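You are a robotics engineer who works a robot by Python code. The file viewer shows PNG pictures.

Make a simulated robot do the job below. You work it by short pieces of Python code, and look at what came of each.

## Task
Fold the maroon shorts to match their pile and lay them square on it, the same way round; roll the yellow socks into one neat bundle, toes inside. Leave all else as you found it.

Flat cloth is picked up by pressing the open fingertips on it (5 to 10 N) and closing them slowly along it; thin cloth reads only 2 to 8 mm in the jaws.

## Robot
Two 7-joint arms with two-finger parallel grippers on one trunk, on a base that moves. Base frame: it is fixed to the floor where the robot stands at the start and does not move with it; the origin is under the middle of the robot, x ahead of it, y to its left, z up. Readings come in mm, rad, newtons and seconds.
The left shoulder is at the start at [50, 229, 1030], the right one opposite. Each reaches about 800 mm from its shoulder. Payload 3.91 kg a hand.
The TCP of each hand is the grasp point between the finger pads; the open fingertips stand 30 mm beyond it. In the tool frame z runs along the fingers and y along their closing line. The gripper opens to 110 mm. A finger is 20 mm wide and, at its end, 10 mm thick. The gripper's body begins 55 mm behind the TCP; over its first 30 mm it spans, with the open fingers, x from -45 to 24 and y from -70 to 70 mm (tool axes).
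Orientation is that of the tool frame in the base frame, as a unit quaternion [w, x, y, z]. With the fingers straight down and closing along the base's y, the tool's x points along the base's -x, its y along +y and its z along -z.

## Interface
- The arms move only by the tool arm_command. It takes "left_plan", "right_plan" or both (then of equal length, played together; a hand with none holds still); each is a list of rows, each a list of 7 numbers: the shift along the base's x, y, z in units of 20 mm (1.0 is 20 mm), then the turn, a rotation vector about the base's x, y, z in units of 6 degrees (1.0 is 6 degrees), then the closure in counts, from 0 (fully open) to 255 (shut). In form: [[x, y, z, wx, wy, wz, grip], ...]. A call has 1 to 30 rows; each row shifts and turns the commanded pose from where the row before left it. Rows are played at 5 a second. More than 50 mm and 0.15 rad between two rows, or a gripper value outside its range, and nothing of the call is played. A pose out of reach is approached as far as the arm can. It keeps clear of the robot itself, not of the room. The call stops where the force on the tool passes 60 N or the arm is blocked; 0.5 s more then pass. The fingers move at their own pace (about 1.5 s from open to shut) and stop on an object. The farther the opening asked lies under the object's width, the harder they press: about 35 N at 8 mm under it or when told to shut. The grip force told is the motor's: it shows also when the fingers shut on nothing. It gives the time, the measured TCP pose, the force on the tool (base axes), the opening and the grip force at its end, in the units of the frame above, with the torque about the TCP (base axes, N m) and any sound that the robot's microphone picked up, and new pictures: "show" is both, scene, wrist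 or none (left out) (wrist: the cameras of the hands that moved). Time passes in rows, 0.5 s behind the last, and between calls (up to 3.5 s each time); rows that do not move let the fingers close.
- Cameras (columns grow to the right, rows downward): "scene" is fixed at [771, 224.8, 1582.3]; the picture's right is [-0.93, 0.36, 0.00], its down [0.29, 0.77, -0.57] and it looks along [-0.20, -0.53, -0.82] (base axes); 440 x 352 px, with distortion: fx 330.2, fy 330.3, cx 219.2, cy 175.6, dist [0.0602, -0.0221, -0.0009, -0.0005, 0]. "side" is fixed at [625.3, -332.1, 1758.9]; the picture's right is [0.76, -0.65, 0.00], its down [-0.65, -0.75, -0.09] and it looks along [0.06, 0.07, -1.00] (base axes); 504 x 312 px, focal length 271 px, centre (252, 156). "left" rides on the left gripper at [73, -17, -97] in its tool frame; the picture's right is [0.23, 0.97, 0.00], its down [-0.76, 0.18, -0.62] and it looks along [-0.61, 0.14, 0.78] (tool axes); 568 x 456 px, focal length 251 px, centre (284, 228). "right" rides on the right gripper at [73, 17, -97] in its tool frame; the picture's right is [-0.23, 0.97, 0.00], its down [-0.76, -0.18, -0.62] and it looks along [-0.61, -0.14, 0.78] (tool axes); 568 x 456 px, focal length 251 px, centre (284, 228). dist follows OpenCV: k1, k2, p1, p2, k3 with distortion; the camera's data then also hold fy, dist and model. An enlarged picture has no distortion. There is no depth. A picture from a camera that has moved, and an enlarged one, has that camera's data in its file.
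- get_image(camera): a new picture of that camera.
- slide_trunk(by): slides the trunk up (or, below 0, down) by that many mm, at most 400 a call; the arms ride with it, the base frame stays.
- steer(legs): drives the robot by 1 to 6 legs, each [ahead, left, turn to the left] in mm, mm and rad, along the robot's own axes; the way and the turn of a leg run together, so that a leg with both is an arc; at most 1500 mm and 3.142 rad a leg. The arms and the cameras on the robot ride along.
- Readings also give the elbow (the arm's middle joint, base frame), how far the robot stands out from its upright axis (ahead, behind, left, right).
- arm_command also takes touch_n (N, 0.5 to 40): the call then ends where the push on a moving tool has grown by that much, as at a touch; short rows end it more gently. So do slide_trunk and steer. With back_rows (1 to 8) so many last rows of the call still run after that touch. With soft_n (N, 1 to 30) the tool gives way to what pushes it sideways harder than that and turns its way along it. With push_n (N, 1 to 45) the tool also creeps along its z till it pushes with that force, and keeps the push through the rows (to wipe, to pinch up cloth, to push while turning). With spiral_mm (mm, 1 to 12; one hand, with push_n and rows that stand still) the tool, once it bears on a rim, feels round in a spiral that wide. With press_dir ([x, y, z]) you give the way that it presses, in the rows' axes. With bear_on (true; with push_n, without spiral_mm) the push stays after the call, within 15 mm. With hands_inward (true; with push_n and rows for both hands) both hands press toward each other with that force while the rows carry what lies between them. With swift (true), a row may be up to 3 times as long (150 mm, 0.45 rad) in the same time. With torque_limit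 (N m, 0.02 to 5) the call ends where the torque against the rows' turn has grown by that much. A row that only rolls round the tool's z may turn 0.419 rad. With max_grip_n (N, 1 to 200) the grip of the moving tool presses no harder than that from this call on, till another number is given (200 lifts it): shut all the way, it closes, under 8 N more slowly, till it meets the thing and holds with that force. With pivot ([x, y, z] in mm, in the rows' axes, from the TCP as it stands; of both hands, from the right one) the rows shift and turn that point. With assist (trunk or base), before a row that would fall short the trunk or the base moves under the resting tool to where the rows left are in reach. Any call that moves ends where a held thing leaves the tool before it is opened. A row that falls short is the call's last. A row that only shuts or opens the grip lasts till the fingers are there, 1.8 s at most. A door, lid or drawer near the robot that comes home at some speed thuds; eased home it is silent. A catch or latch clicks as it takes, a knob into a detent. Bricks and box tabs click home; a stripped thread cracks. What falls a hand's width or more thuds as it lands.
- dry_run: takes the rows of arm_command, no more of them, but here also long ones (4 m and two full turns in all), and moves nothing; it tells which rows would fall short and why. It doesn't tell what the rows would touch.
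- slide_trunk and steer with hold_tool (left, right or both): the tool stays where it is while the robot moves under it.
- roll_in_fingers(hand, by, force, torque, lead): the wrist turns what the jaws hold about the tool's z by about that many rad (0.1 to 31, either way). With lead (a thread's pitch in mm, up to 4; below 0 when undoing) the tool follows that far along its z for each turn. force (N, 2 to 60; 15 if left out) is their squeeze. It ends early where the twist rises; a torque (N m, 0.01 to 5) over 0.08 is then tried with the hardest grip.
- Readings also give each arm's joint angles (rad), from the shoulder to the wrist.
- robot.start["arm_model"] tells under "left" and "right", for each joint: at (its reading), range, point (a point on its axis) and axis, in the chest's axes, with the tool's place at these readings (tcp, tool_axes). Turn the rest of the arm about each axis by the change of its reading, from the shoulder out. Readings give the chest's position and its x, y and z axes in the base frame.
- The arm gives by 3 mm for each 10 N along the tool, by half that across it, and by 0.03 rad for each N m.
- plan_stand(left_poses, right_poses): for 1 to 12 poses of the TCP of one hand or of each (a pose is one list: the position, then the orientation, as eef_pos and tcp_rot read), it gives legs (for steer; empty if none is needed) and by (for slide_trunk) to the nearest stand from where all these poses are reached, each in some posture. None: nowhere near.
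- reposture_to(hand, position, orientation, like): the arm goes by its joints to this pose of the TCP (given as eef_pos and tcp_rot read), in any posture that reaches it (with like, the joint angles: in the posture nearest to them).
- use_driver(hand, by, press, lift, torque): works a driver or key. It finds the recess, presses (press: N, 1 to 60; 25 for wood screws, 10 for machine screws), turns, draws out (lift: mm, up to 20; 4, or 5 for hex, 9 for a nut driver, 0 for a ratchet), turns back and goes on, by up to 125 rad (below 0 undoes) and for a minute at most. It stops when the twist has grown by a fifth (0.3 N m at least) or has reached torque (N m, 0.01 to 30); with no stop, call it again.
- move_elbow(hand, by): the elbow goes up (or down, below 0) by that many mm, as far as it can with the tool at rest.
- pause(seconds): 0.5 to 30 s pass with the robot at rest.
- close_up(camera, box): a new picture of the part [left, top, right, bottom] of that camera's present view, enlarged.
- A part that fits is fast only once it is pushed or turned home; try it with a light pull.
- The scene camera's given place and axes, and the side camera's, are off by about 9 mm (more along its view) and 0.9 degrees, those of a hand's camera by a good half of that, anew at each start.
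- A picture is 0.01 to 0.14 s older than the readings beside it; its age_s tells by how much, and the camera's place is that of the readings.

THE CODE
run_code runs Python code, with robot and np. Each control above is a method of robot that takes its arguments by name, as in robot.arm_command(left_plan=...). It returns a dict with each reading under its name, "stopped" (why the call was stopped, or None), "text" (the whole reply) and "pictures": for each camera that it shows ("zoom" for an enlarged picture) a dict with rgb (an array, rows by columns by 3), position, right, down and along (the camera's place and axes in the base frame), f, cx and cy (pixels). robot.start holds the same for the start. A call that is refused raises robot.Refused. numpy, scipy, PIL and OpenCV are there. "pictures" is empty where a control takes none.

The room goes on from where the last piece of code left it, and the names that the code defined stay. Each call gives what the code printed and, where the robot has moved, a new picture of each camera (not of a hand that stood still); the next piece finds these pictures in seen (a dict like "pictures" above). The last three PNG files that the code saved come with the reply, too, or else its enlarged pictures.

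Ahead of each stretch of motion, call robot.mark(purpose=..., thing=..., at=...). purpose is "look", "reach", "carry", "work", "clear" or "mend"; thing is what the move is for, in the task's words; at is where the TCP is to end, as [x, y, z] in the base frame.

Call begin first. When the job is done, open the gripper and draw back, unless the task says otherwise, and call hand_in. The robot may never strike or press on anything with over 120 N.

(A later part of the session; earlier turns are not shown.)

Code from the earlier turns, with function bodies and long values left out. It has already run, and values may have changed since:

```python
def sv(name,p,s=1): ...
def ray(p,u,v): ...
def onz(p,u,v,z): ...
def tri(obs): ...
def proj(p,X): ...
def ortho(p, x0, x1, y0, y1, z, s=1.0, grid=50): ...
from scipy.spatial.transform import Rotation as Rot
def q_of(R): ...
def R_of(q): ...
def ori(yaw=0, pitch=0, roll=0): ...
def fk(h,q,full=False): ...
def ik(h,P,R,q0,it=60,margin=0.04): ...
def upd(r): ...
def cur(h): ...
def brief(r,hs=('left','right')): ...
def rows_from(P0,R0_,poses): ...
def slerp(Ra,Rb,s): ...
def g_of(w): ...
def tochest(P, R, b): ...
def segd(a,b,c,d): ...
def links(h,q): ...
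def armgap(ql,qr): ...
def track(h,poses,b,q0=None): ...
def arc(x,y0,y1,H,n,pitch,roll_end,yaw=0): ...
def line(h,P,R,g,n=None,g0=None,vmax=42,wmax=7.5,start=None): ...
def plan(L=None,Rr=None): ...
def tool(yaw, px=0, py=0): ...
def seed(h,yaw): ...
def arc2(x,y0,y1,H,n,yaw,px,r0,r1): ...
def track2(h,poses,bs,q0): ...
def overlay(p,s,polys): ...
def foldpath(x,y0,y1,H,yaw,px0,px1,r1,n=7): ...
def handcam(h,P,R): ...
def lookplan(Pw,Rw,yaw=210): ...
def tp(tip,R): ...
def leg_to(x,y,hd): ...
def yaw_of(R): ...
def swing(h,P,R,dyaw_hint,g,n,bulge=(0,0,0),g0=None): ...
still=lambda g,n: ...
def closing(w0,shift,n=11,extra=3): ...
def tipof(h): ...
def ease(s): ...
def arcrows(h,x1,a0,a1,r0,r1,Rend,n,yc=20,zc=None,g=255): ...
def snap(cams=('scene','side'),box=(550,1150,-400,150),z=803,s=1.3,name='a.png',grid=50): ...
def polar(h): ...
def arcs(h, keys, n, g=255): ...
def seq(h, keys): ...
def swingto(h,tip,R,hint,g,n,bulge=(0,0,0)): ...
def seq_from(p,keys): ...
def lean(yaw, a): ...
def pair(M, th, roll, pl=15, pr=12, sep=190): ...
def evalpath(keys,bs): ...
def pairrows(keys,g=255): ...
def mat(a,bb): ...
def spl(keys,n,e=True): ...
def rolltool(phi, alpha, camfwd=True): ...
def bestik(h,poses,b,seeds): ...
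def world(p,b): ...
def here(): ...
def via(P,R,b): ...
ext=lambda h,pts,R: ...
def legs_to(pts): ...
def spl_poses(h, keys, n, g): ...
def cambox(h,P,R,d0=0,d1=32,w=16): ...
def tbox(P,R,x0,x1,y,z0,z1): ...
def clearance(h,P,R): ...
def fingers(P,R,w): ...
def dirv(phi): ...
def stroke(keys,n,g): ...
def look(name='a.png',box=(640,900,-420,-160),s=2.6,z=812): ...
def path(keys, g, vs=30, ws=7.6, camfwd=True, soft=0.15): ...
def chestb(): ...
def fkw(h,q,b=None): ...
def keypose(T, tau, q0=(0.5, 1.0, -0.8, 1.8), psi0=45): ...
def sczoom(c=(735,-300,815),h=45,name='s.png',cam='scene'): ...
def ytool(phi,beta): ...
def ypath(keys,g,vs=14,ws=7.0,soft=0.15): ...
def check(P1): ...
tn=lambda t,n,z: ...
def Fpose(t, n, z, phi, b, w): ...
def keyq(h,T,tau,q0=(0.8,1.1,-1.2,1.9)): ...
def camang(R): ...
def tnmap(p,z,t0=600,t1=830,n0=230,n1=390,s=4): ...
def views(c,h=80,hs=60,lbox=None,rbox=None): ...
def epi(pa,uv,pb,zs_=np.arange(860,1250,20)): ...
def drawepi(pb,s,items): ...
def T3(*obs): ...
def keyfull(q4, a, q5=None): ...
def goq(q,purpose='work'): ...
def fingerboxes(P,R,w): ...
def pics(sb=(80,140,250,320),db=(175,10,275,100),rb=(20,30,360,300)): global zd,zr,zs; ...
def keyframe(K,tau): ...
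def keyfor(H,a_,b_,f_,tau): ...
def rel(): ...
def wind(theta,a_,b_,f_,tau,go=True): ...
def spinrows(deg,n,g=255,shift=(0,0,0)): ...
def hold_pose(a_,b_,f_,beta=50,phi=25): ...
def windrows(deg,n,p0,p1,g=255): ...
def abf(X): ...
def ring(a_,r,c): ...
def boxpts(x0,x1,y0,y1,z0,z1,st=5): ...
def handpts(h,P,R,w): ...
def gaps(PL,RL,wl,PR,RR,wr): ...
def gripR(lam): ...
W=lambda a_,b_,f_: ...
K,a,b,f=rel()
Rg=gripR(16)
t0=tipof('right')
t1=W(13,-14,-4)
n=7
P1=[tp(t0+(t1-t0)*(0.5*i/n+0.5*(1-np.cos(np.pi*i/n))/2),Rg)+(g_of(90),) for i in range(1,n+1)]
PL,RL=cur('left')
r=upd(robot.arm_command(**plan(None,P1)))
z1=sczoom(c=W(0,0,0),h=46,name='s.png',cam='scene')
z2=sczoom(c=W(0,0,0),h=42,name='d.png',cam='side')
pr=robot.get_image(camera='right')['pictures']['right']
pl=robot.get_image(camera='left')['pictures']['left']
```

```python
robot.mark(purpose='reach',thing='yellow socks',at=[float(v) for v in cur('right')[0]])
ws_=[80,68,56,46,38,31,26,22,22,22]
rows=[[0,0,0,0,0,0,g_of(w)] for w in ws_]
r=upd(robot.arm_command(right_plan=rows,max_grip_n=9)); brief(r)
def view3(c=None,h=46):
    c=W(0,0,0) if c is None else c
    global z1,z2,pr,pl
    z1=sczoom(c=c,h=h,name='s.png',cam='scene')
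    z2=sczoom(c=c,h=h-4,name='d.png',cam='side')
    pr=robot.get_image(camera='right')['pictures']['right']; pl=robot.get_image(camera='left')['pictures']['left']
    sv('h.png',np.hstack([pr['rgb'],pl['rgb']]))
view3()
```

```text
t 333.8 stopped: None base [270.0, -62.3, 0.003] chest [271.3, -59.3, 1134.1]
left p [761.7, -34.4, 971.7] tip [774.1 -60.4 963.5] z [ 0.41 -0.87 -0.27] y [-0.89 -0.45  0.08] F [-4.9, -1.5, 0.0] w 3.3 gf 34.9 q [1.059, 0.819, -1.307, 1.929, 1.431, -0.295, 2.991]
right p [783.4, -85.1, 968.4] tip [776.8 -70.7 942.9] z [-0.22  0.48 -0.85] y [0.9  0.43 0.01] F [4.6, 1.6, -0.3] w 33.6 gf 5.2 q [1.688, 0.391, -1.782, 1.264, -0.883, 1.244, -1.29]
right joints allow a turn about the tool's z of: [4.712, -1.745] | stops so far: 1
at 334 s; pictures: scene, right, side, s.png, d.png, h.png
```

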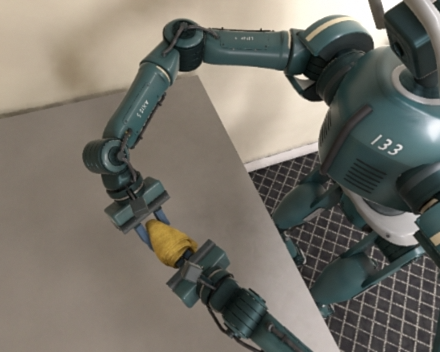

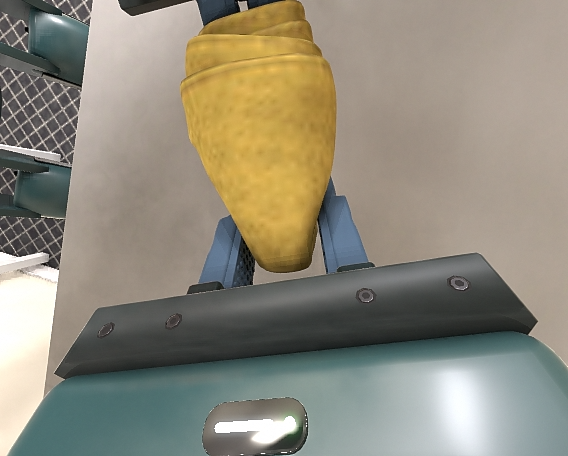

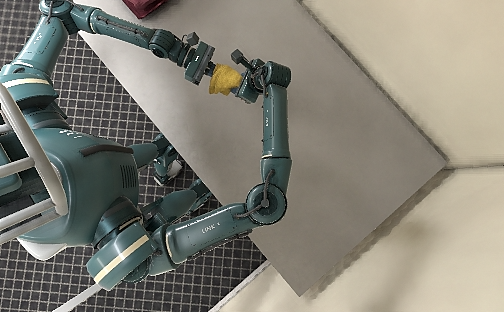

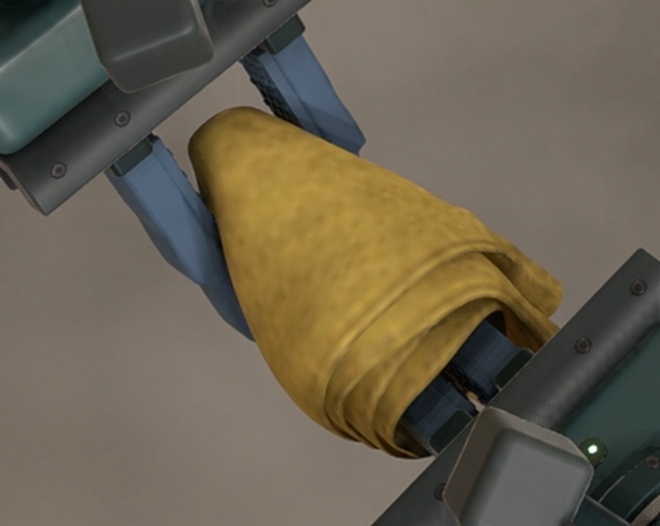

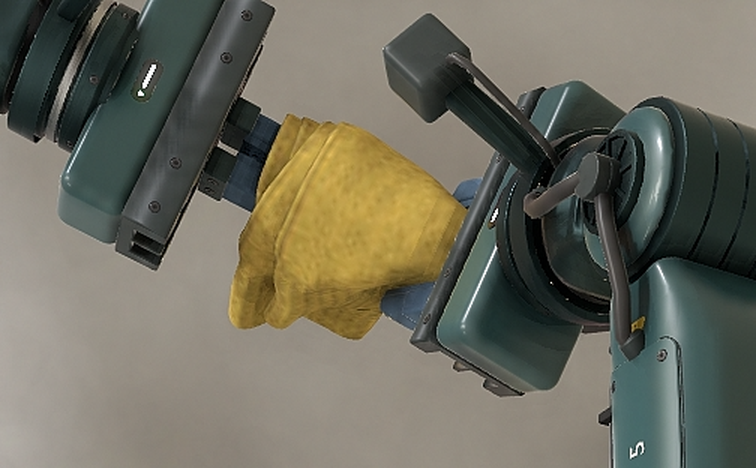

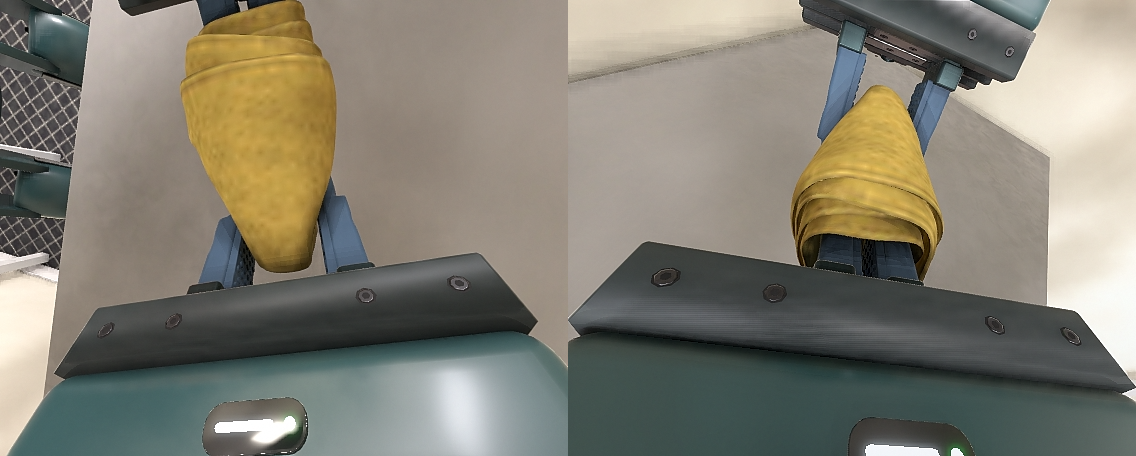

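```python
PL,RL=cur('left'); PR,RR=cur('right')
offs=[(-2*f),(-5*f),(-6*f),(-6*f-4*a),(-6*f-10*a),(-6*f-17*a),(-6*f-24*a)]
L=[(PL+o,RL,g_of(10)) for o in offs]
Rr=[(PR,RR,255) for o in offs]
kw=plan(L,Rr)
print(robot.dry_run(**plan([(PL+(-6*f-d*a),RL,g_of(10)) for d in (25,50,75,100,125)],None))['text'])
robot.mark(purpose='clear',thing='yellow socks',at=[float(v) for v in L[-1][0]])
r=upd(robot.arm_command(**kw,max_grip_n=9)); brief(r)
view3()
```

```text
every row is in reach
t 335.7 stopped: None base [270.0, -62.3, 0.003] chest [273.0, -59.8, 1134.0]
left p [746.1, -17.1, 976.0] tip [758.7 -43.  967.7] z [ 0.42 -0.86 -0.28] y [-0.89 -0.46  0.08] F [0.9, -0.7, -0.4] w 9.0 gf 0.1 q [0.927, 0.873, -1.152, 2.004, 1.417, -0.367, 2.965]
right p [783.9, -85.3, 969.3] tip [776.9 -71.  943.9] z [-0.23  0.48 -0.85] y [0.9  0.44 0.  ] F [0.7, 0.1, 0.1] w 15.2 gf 0.3 q [1.684, 0.386, -1.78, 1.258, -0.88, 1.255, -1.293]
left joints allow a turn about the tool's z of: [6.283, 0.0] | right joints allow a turn about the tool's z of: [4.712, -1.745] | stops so far: 1
at 337 s; pictures: scene, right, left, side, s.png, d.png, h.png
```

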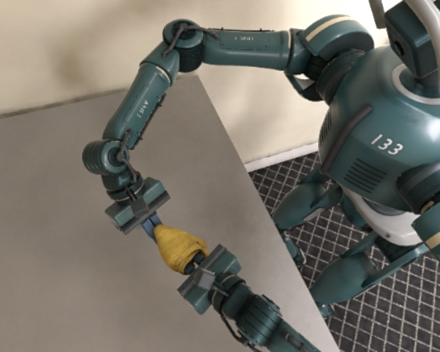

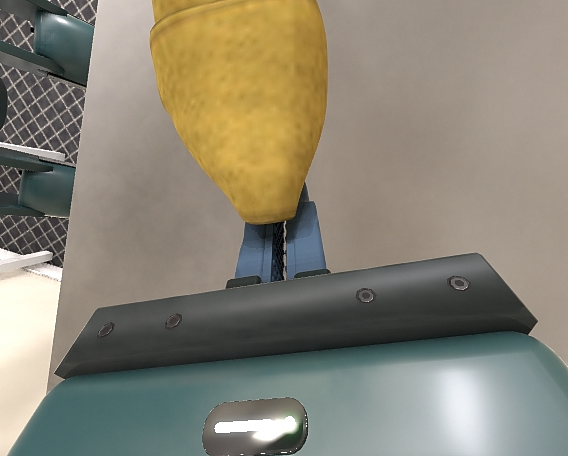

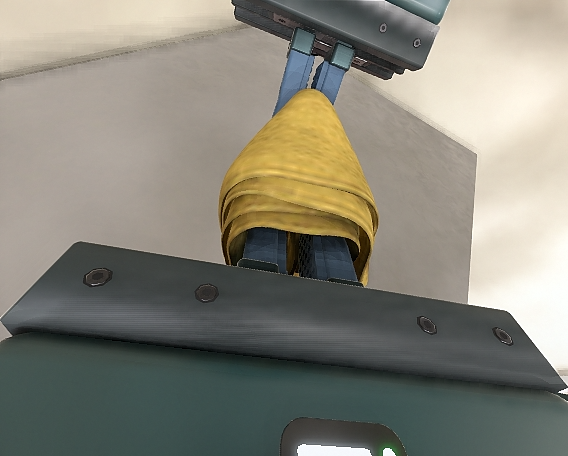

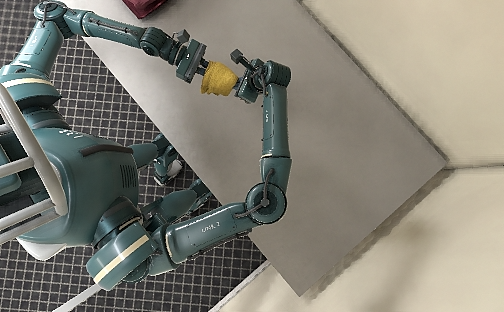

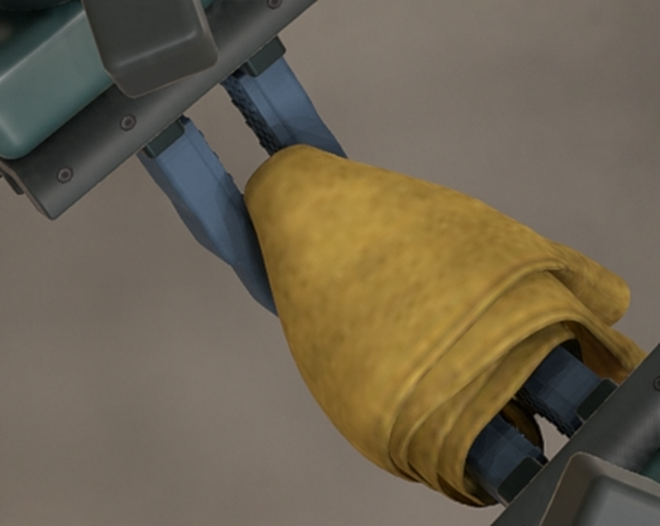

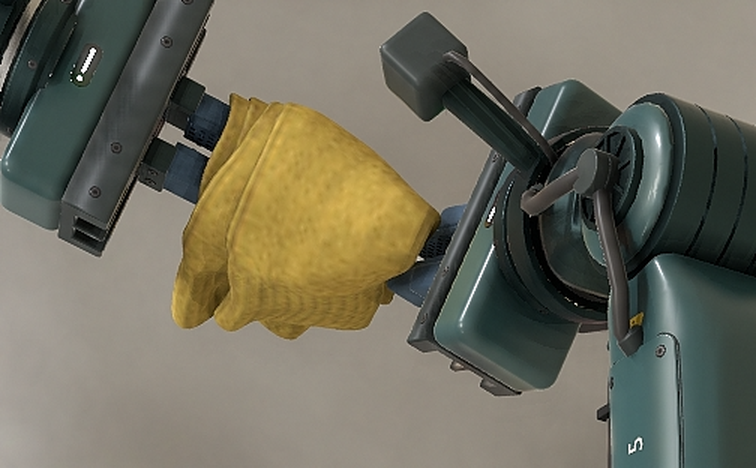

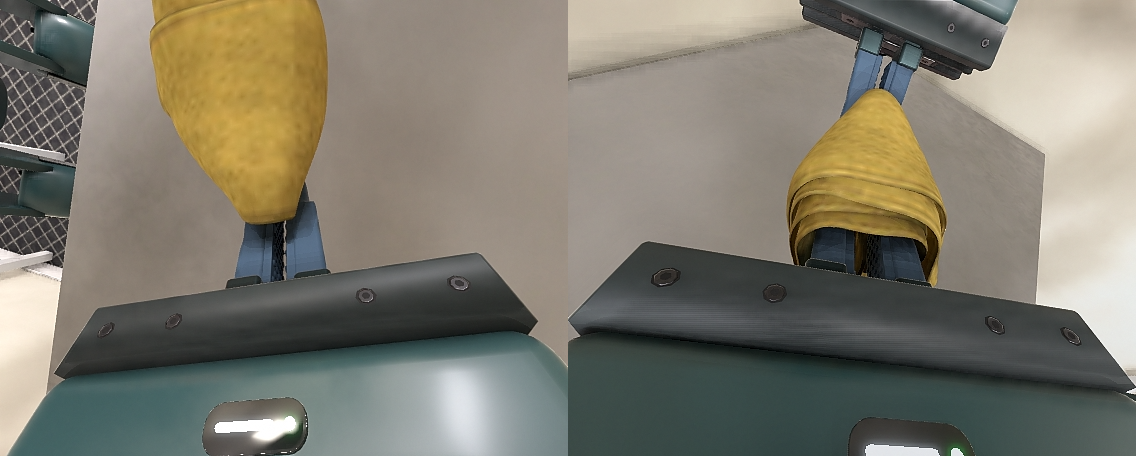

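```python
r=upd(robot.pause(seconds=0.5)); brief(r)
K0=K.copy(); K,a,b,f=rel()
zr=robot.close_up(camera='right',box=[130,20,430,300])['pictures']['zoom']; sv('h.png',zr,1.7)
zl=robot.close_up(camera='left',box=[180,20,440,300])['pictures']['zoom']; sv('l.png',zl,1.7)
z1=sczoom(c=W(10,0,0),h=36,name='s.png',cam='scene')
```

```text
t 337.8 stopped: None base [270.0, -62.3, 0.003] chest [273.0, -59.8, 1134.1]
left p [746.2, -17.2, 975.9] tip [758.8 -43.2 967.7] z [ 0.42 -0.87 -0.27] y [-0.89 -0.45  0.08] F [-0.7, 0.1, -0.7] w 8.9 gf 0.1 q [0.927, 0.871, -1.152, 2.002, 1.417, -0.368, 2.964]
right p [784.1, -85.3, 969.4] tip [777.1 -71.  944. ] z [-0.23  0.48 -0.85] y [0.9  0.44 0.  ] F [0.5, 0.1, 0.1] w 4.0 gf 8.6 q [1.684, 0.386, -1.78, 1.258, -0.88, 1.255, -1.293]
stops so far: 1
holder a,b,f 38 -14 4 cam -5 psi -64 tau 16
at 338 s; pictures: scene, side, h.png, l.png, s.png
```

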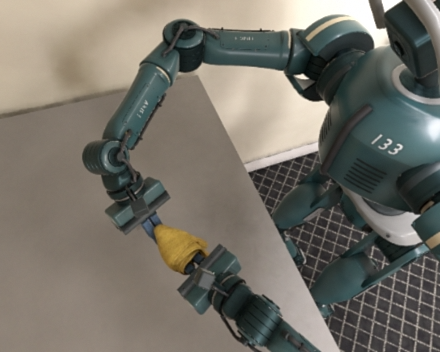

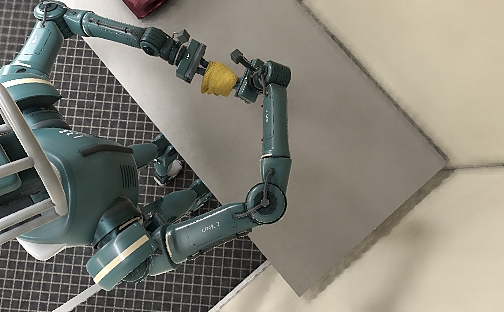

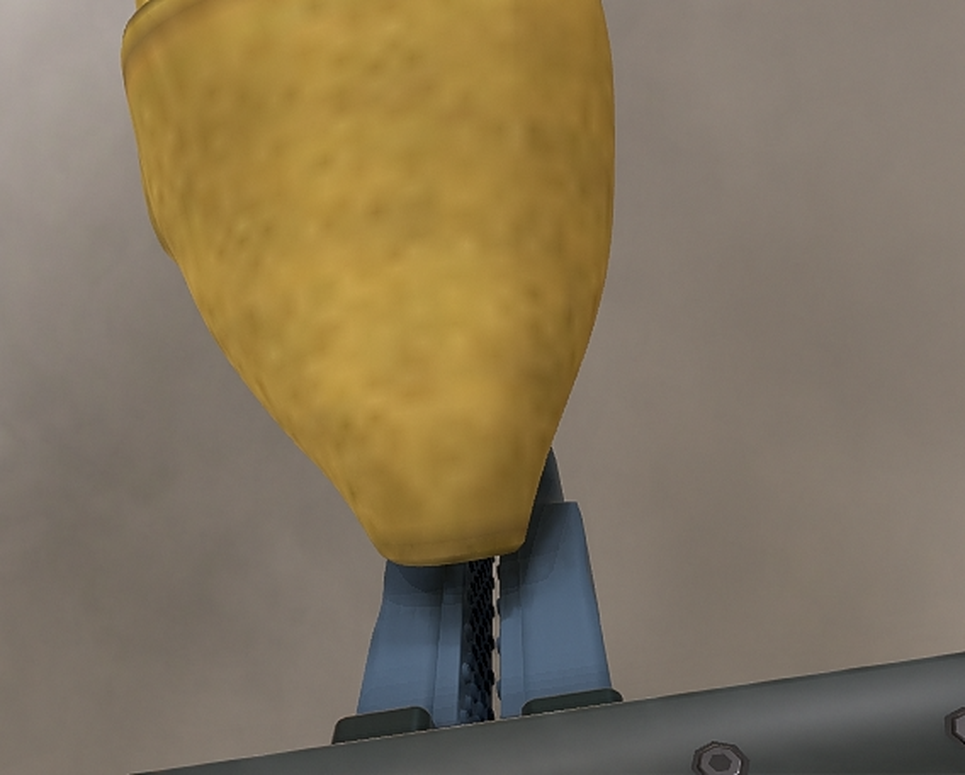

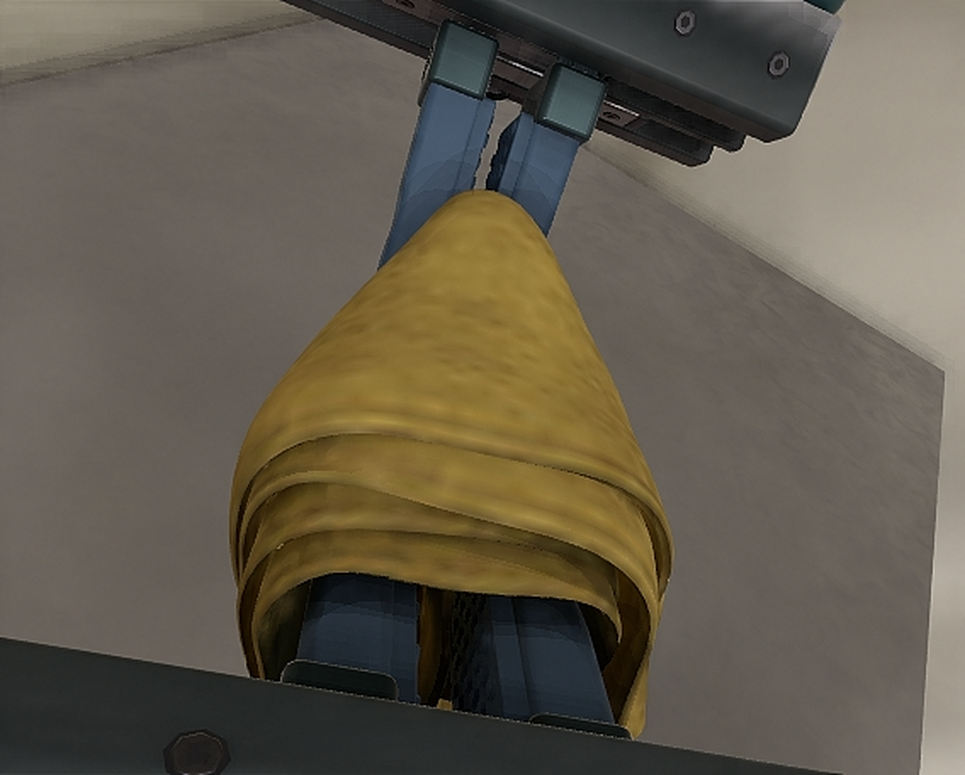

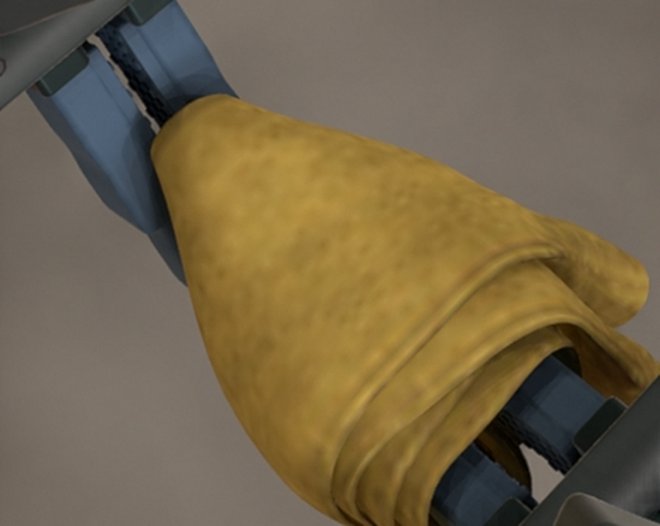

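```python
PR,RR=cur('right'); t0=tipof('right')
tgt=W(19,-14,0)
seq=[(t0,30),(t0-2*f,55),(t0-5*f,78),(t0-8*f,90),(W(35,-14,-5),90),(W(29,-14,-5),90),(W(22,-14,-5),90),(W(19,-14,-4),84),(W(19,-14,-2),70),(tgt,56),(tgt,42),(tgt,30),(tgt,18),(tgt,0),(tgt,0),(tgt,0),(tgt,0)]
P1=[tp(t,RR)+(g_of(w),) for t,w in seq]
PL,RL=cur('left'); print([gaps(PL,RL,9,p[0],p[1],w)[:2] for p,(t,w) in zip(P1,seq)])
robot.mark(purpose='mend',thing='yellow socks',at=[float(v) for v in P1[-1][0]])
r=upd(robot.arm_command(**plan(None,P1),max_grip_n=14)); brief(r)
view3()
```

```text
[(29, 74), (30, 74), (38, 74), (40, 74), (36, 72), (33, 70), (29, 66), (26, 63), (21, 63), (16, 63), (11, 63), (9, 63), (9, 63), (9, 63), (9, 63), (9, 63), (9, 63)]
t 345.4 stopped: None base [270.0, -62.3, 0.003] chest [273.0, -59.8, 1134.1]
left p [746.8, -16.5, 977.1] tip [759.4 -42.5 968.8] z [ 0.42 -0.87 -0.28] y [-0.89 -0.45  0.08] F [-2.5, 1.5, 1.4] w 8.8 gf 0.1 q [0.927, 0.874, -1.15, 2.005, 1.422, -0.367, 2.96]
right p [770.6, -71.9, 974.4] tip [763.6 -57.8 948.9] z [-0.23  0.47 -0.85] y [ 0.9   0.44 -0.  ] F [1.7, -1.6, 0.0] w 7.0 gf 20.3 q [1.695, 0.379, -1.773, 1.306, -0.892, 1.234, -1.239]
right joints allow a turn about the tool's z of: [4.712, -1.92] | stops so far: 1
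at 346 s; pictures: scene, right, side, s.png, d.png, h.png
```

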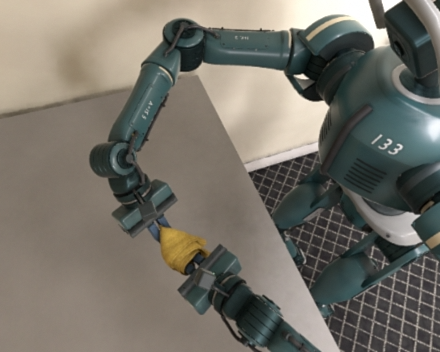

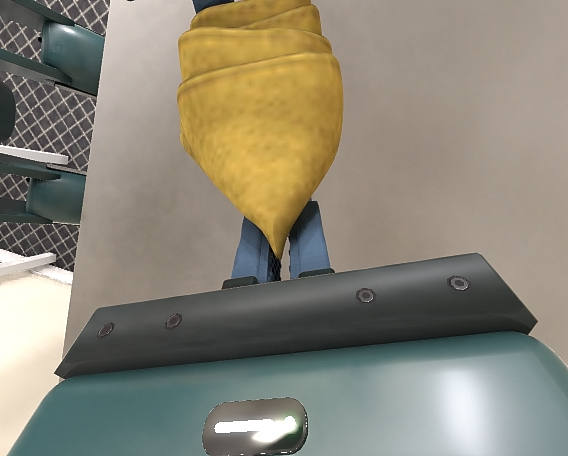

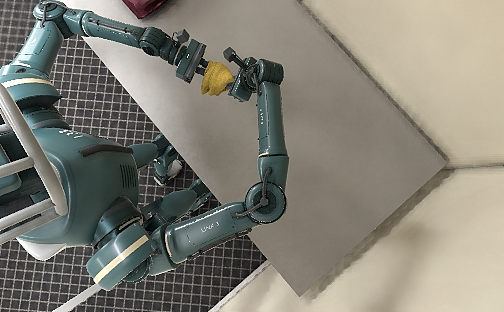

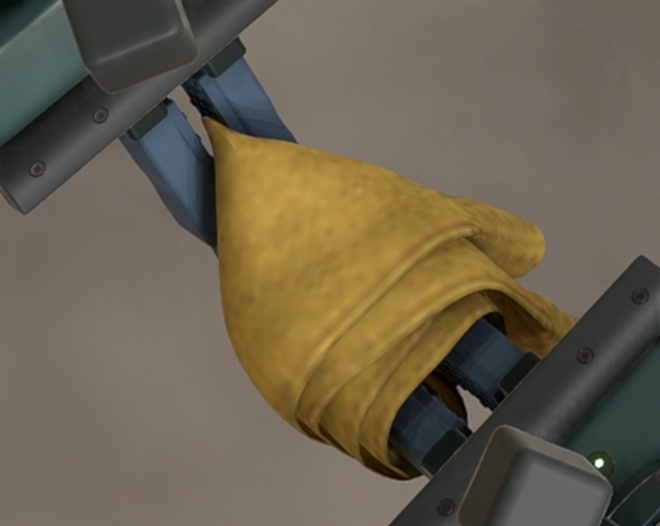

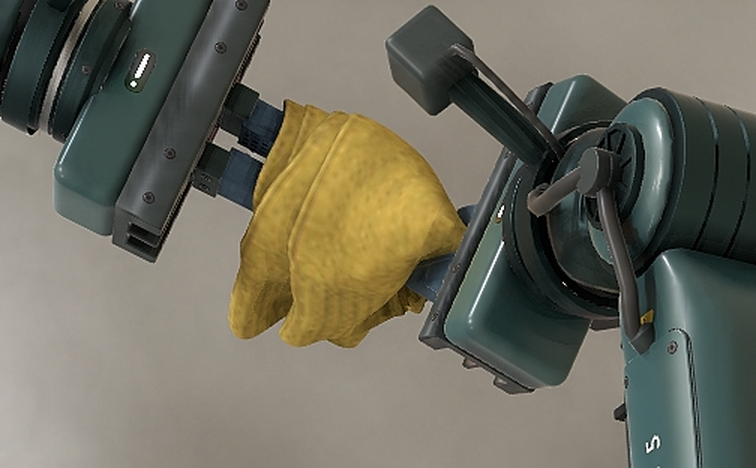

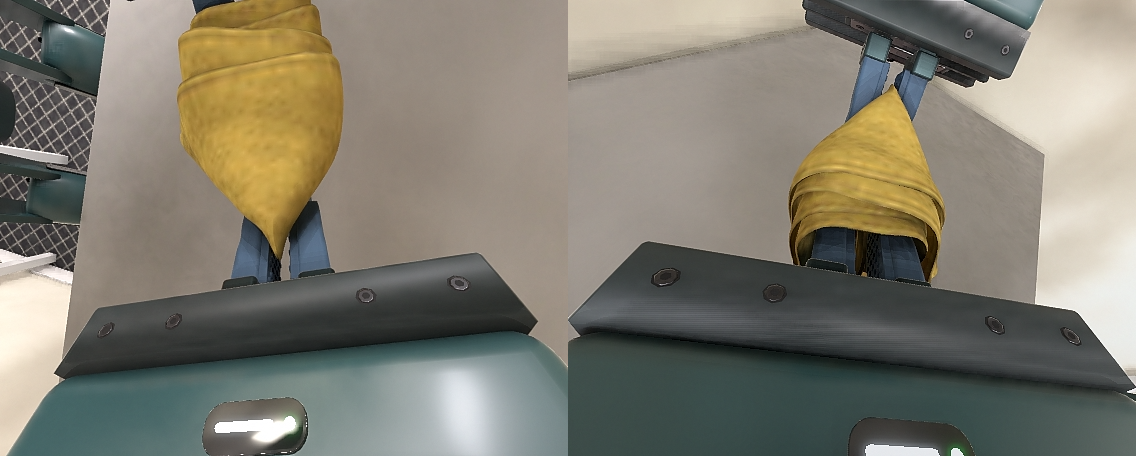

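```python
PL,RL=cur('left')
L=[(PL-d*a,RL,g_of(9)) for d in (3,8,14,20,25)]
robot.mark(purpose='clear',thing='yellow socks',at=[float(v) for v in L[-1][0]])
r=upd(robot.arm_command(**plan(L,None))); brief(r)
view3()
```

```text
t 347.7 stopped: None base [270.0, -62.3, 0.003] chest [273.0, -59.8, 1134.0]
left p [738.2, 4.6, 984.1] tip [750.8 -21.4 975.8] z [ 0.42 -0.87 -0.28] y [-0.89 -0.45  0.08] F [1.4, -4.1, 0.1] w 8.9 gf 0.1 q [0.915, 0.949, -1.127, 2.049, 1.52, -0.365, 2.883]
right p [769.6, -69.9, 974.9] tip [762.6 -55.6 949.5] z [-0.23  0.48 -0.85] y [ 0.9   0.44 -0.  ] F [-1.5, 4.4, -0.9] w 6.5 gf 19.3 q [1.695, 0.375, -1.772, 1.307, -0.888, 1.232, -1.237]
left joints allow a turn about the tool's z of: [5.934, -0.175] | stops so far: 1
at 348 s; pictures: scene, left, side, s.png, d.png, h.png
```

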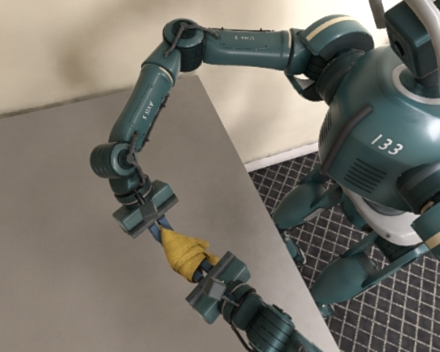

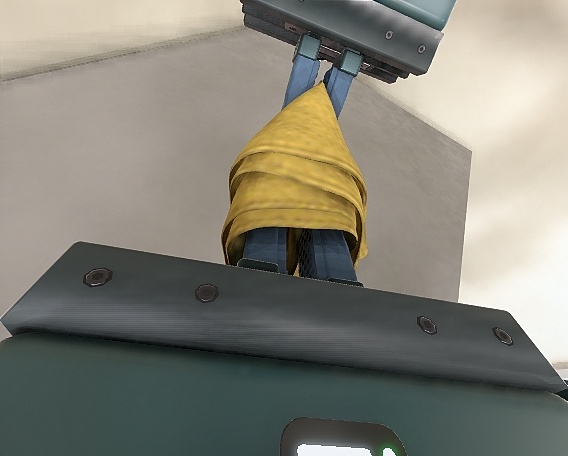

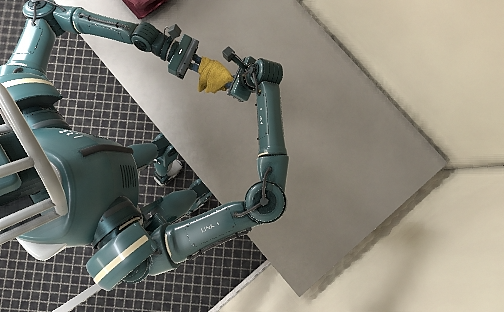

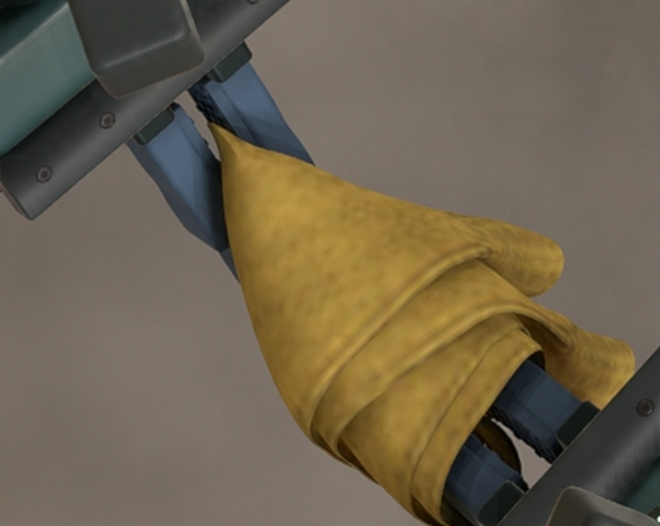

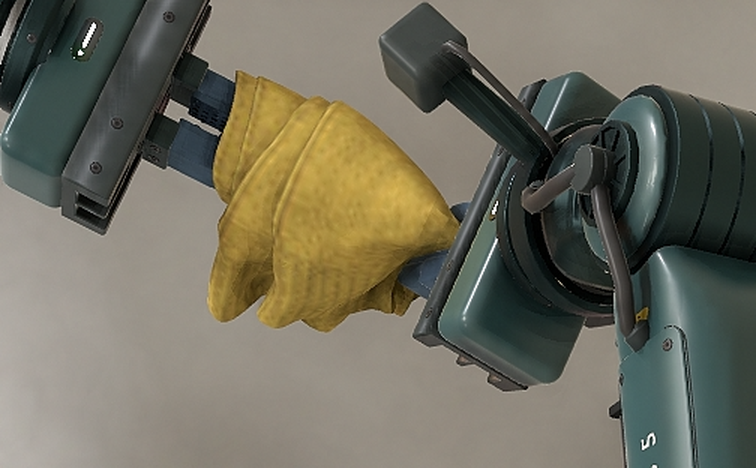

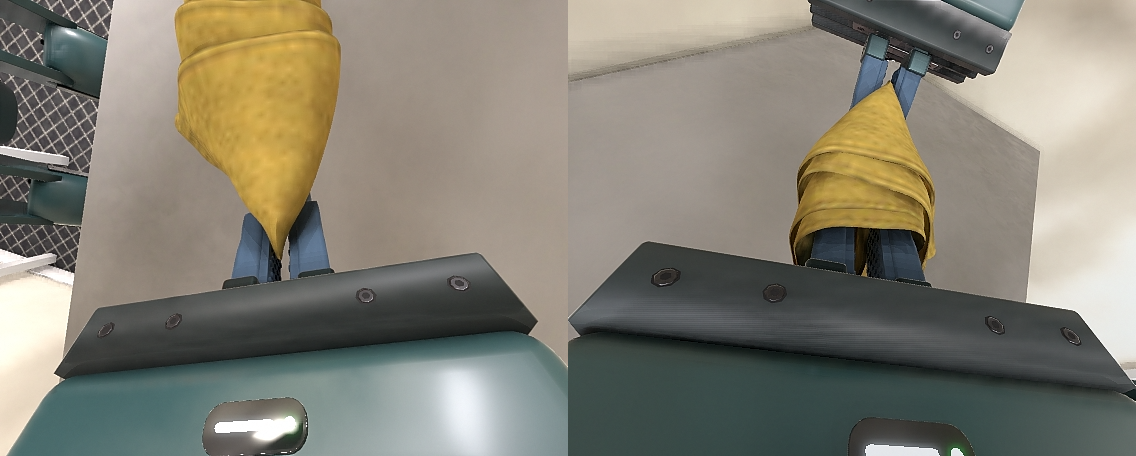

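```python
PL,RL=cur('left'); PR,RR=cur('right')
def spinR(R,deg): return Rot.from_rotvec(-R[:,2]*np.radians(deg)).as_matrix()@R
Pin=np.array([746.2,-17.2,975.9])
L=[(PL+(Pin-PL)*s,RL,g_of(9)) for s in (0.2,0.5,0.8,1.0)]
L+=[(Pin,spinR(RL,-d),g_of(9)) for d in (6,14,22,30,38,45,50)]
print([gaps(p[0],p[1],9,PR,RR,7)[:2] for p in L]); print([round(clearance('left',p[0],p[1])) for p in L])
print(robot.dry_run(**plan(L,None))['text'])
robot.mark(purpose='mend',thing='yellow socks',at=[float(v) for v in L[-1][0]])
r=upd(robot.arm_command(**plan(L,None))); brief(r)
view3()
```

```text
[(27, 72), (20, 69), (13, 66), (8, 62), (8, 61), (8, 61), (8, 60), (8, 61), (8, 61), (8, 60), (8, 60)]
[149, 147, 144, 143, 146, 137, 130, 123, 118, 114, 113]
every row is in reach
t 350.8 stopped: None base [270.0, -62.3, 0.003] chest [272.9, -59.8, 1133.5]
left p [744.9, -14.8, 976.9] tip [757.6 -40.8 968.8] z [ 0.42 -0.87 -0.27] y [-0.72 -0.14 -0.68] F [0.5, 2.8, 0.4] w 9.2 gf 0.1 q [1.0, 0.897, -1.25, 2.014, 1.407, -0.302, 2.136]
right p [771.5, -72.6, 973.5] tip [764.5 -58.3 948.1] z [-0.23  0.48 -0.85] y [0.9  0.44 0.  ] F [-0.2, -2.8, 0.4] w 6.6 gf 19.6 q [1.716, 0.375, -1.806, 1.309, -0.862, 1.218, -1.253]
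left joints allow a turn about the tool's z of: [6.283, -0.873] | stops so far: 1
at 352 s; pictures: scene, left, side, s.png, d.png, h.png
```

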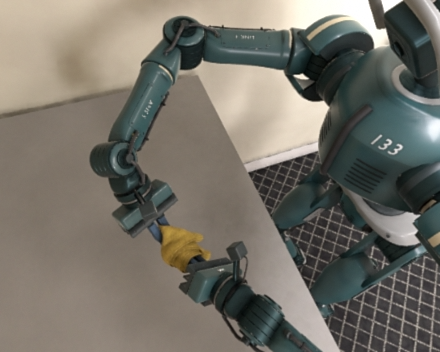

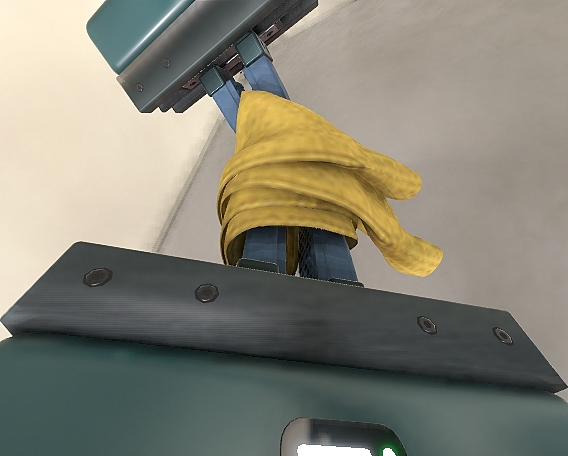

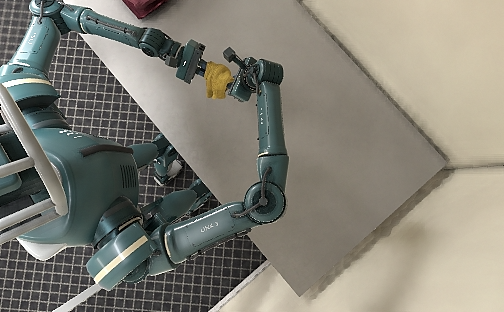

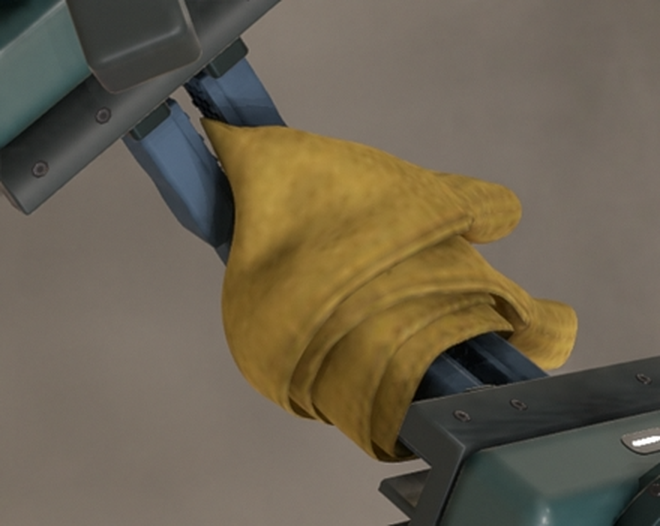

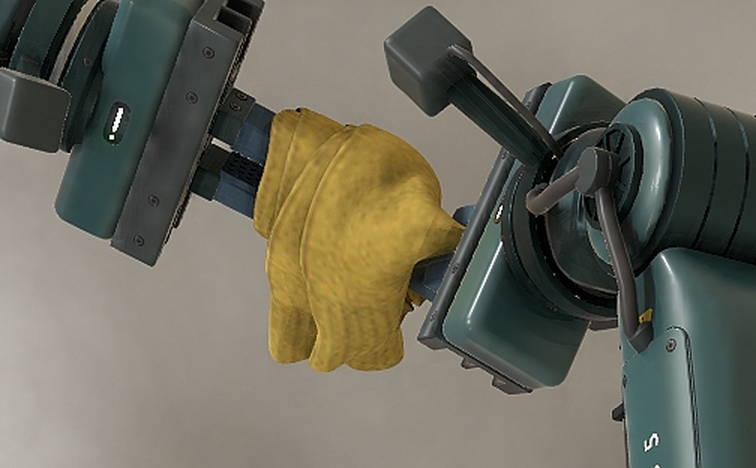

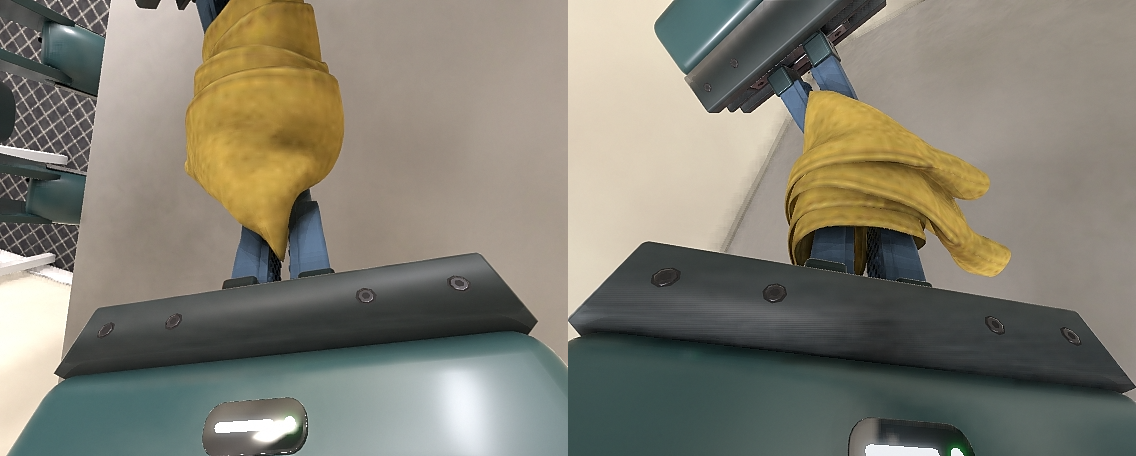

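```python
zl=robot.close_up(camera='left',box=[205,180,385,310])['pictures']['zoom']; 
im=np.clip(255*(zl['rgb']/255.)**0.6,0,255).astype(np.uint8); sv('l.png',im,2.0)
z1=sczoom(c=W(-45,0,0),h=24,name='s.png',cam='scene')
z2=sczoom(c=W(-45,0,0),h=22,name='d.png',cam='side')
```

```text
at 352 s; pictures: l.png, s.png, d.png
```

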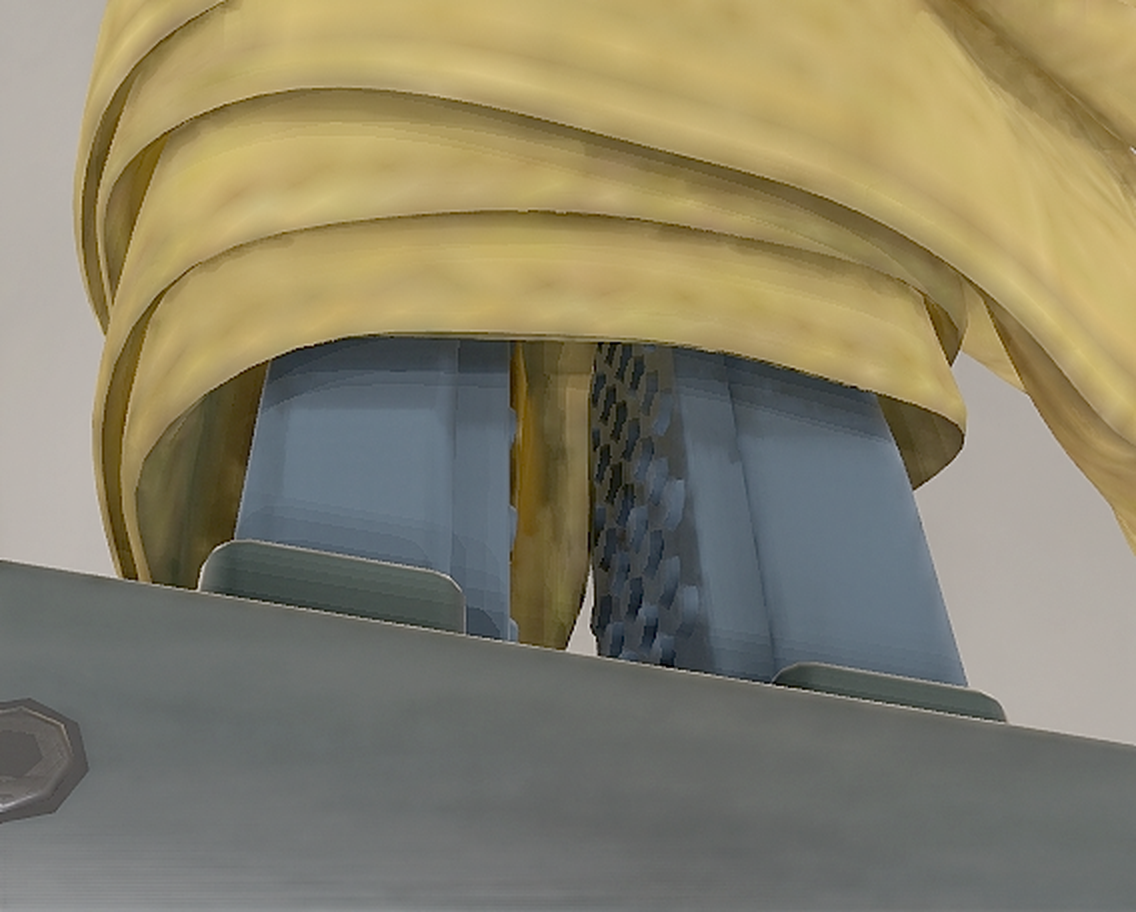

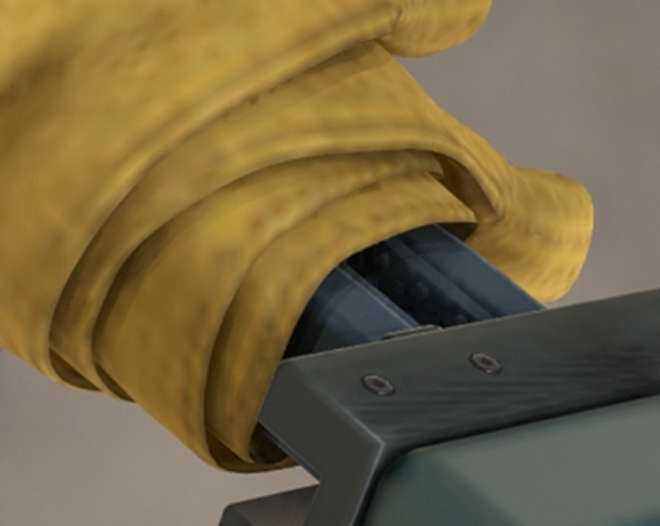

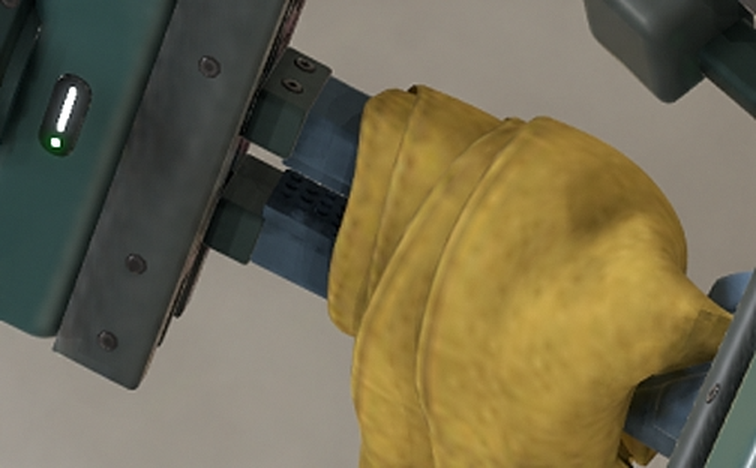

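```python
PL,RL=cur('left')
L=[(PL,RL,g_of(w)) for w in (14,18,18,18,12,8,8,8)]
L+=[(PL-d*a,RL,g_of(8)) for d in (4,9,15)]
robot.mark(purpose='mend',thing='yellow socks',at=[float(v) for v in L[-1][0]])
r=upd(robot.arm_command(**plan(L,None))); brief(r)
def lz():
    zl=robot.close_up(camera='left',box=[185,120,415,310])['pictures']['zoom']
    im=np.clip(255*(zl['rgb']/255.)**0.7,0,255).astype(np.uint8); sv('l.png',im,1.6)
lz()
z1=sczoom(c=W(-20,0,0),h=44,name='s.png',cam='scene')
z2=sczoom(c=W(-20,0,0),h=40,name='d.png',cam='side')
```

```text
t 355.2 stopped: None base [269.9, -62.3, 0.003] chest [272.9, -59.7, 1133.5]
left p [738.8, -4.6, 978.7] tip [751.4 -30.5 970.4] z [ 0.42 -0.86 -0.28] y [-0.72 -0.13 -0.68] F [0.4, -0.8, -0.5] w 7.7 gf 0.1 q [0.998, 0.944, -1.243, 2.04, 1.487, -0.305, 2.072]
right p [769.9, -70.8, 973.7] tip [763.  -56.5 948.2] z [-0.23  0.48 -0.85] y [0.9  0.44 0.  ] F [-0.3, 0.8, -0.1] w 6.5 gf 18.7 q [1.716, 0.374, -1.805, 1.307, -0.86, 1.218, -1.251]
left joints allow a turn about the tool's z of: [6.283, -0.873] | stops so far: 1
at 355 s; pictures: scene, left, side, l.png, s.png, d.png
```

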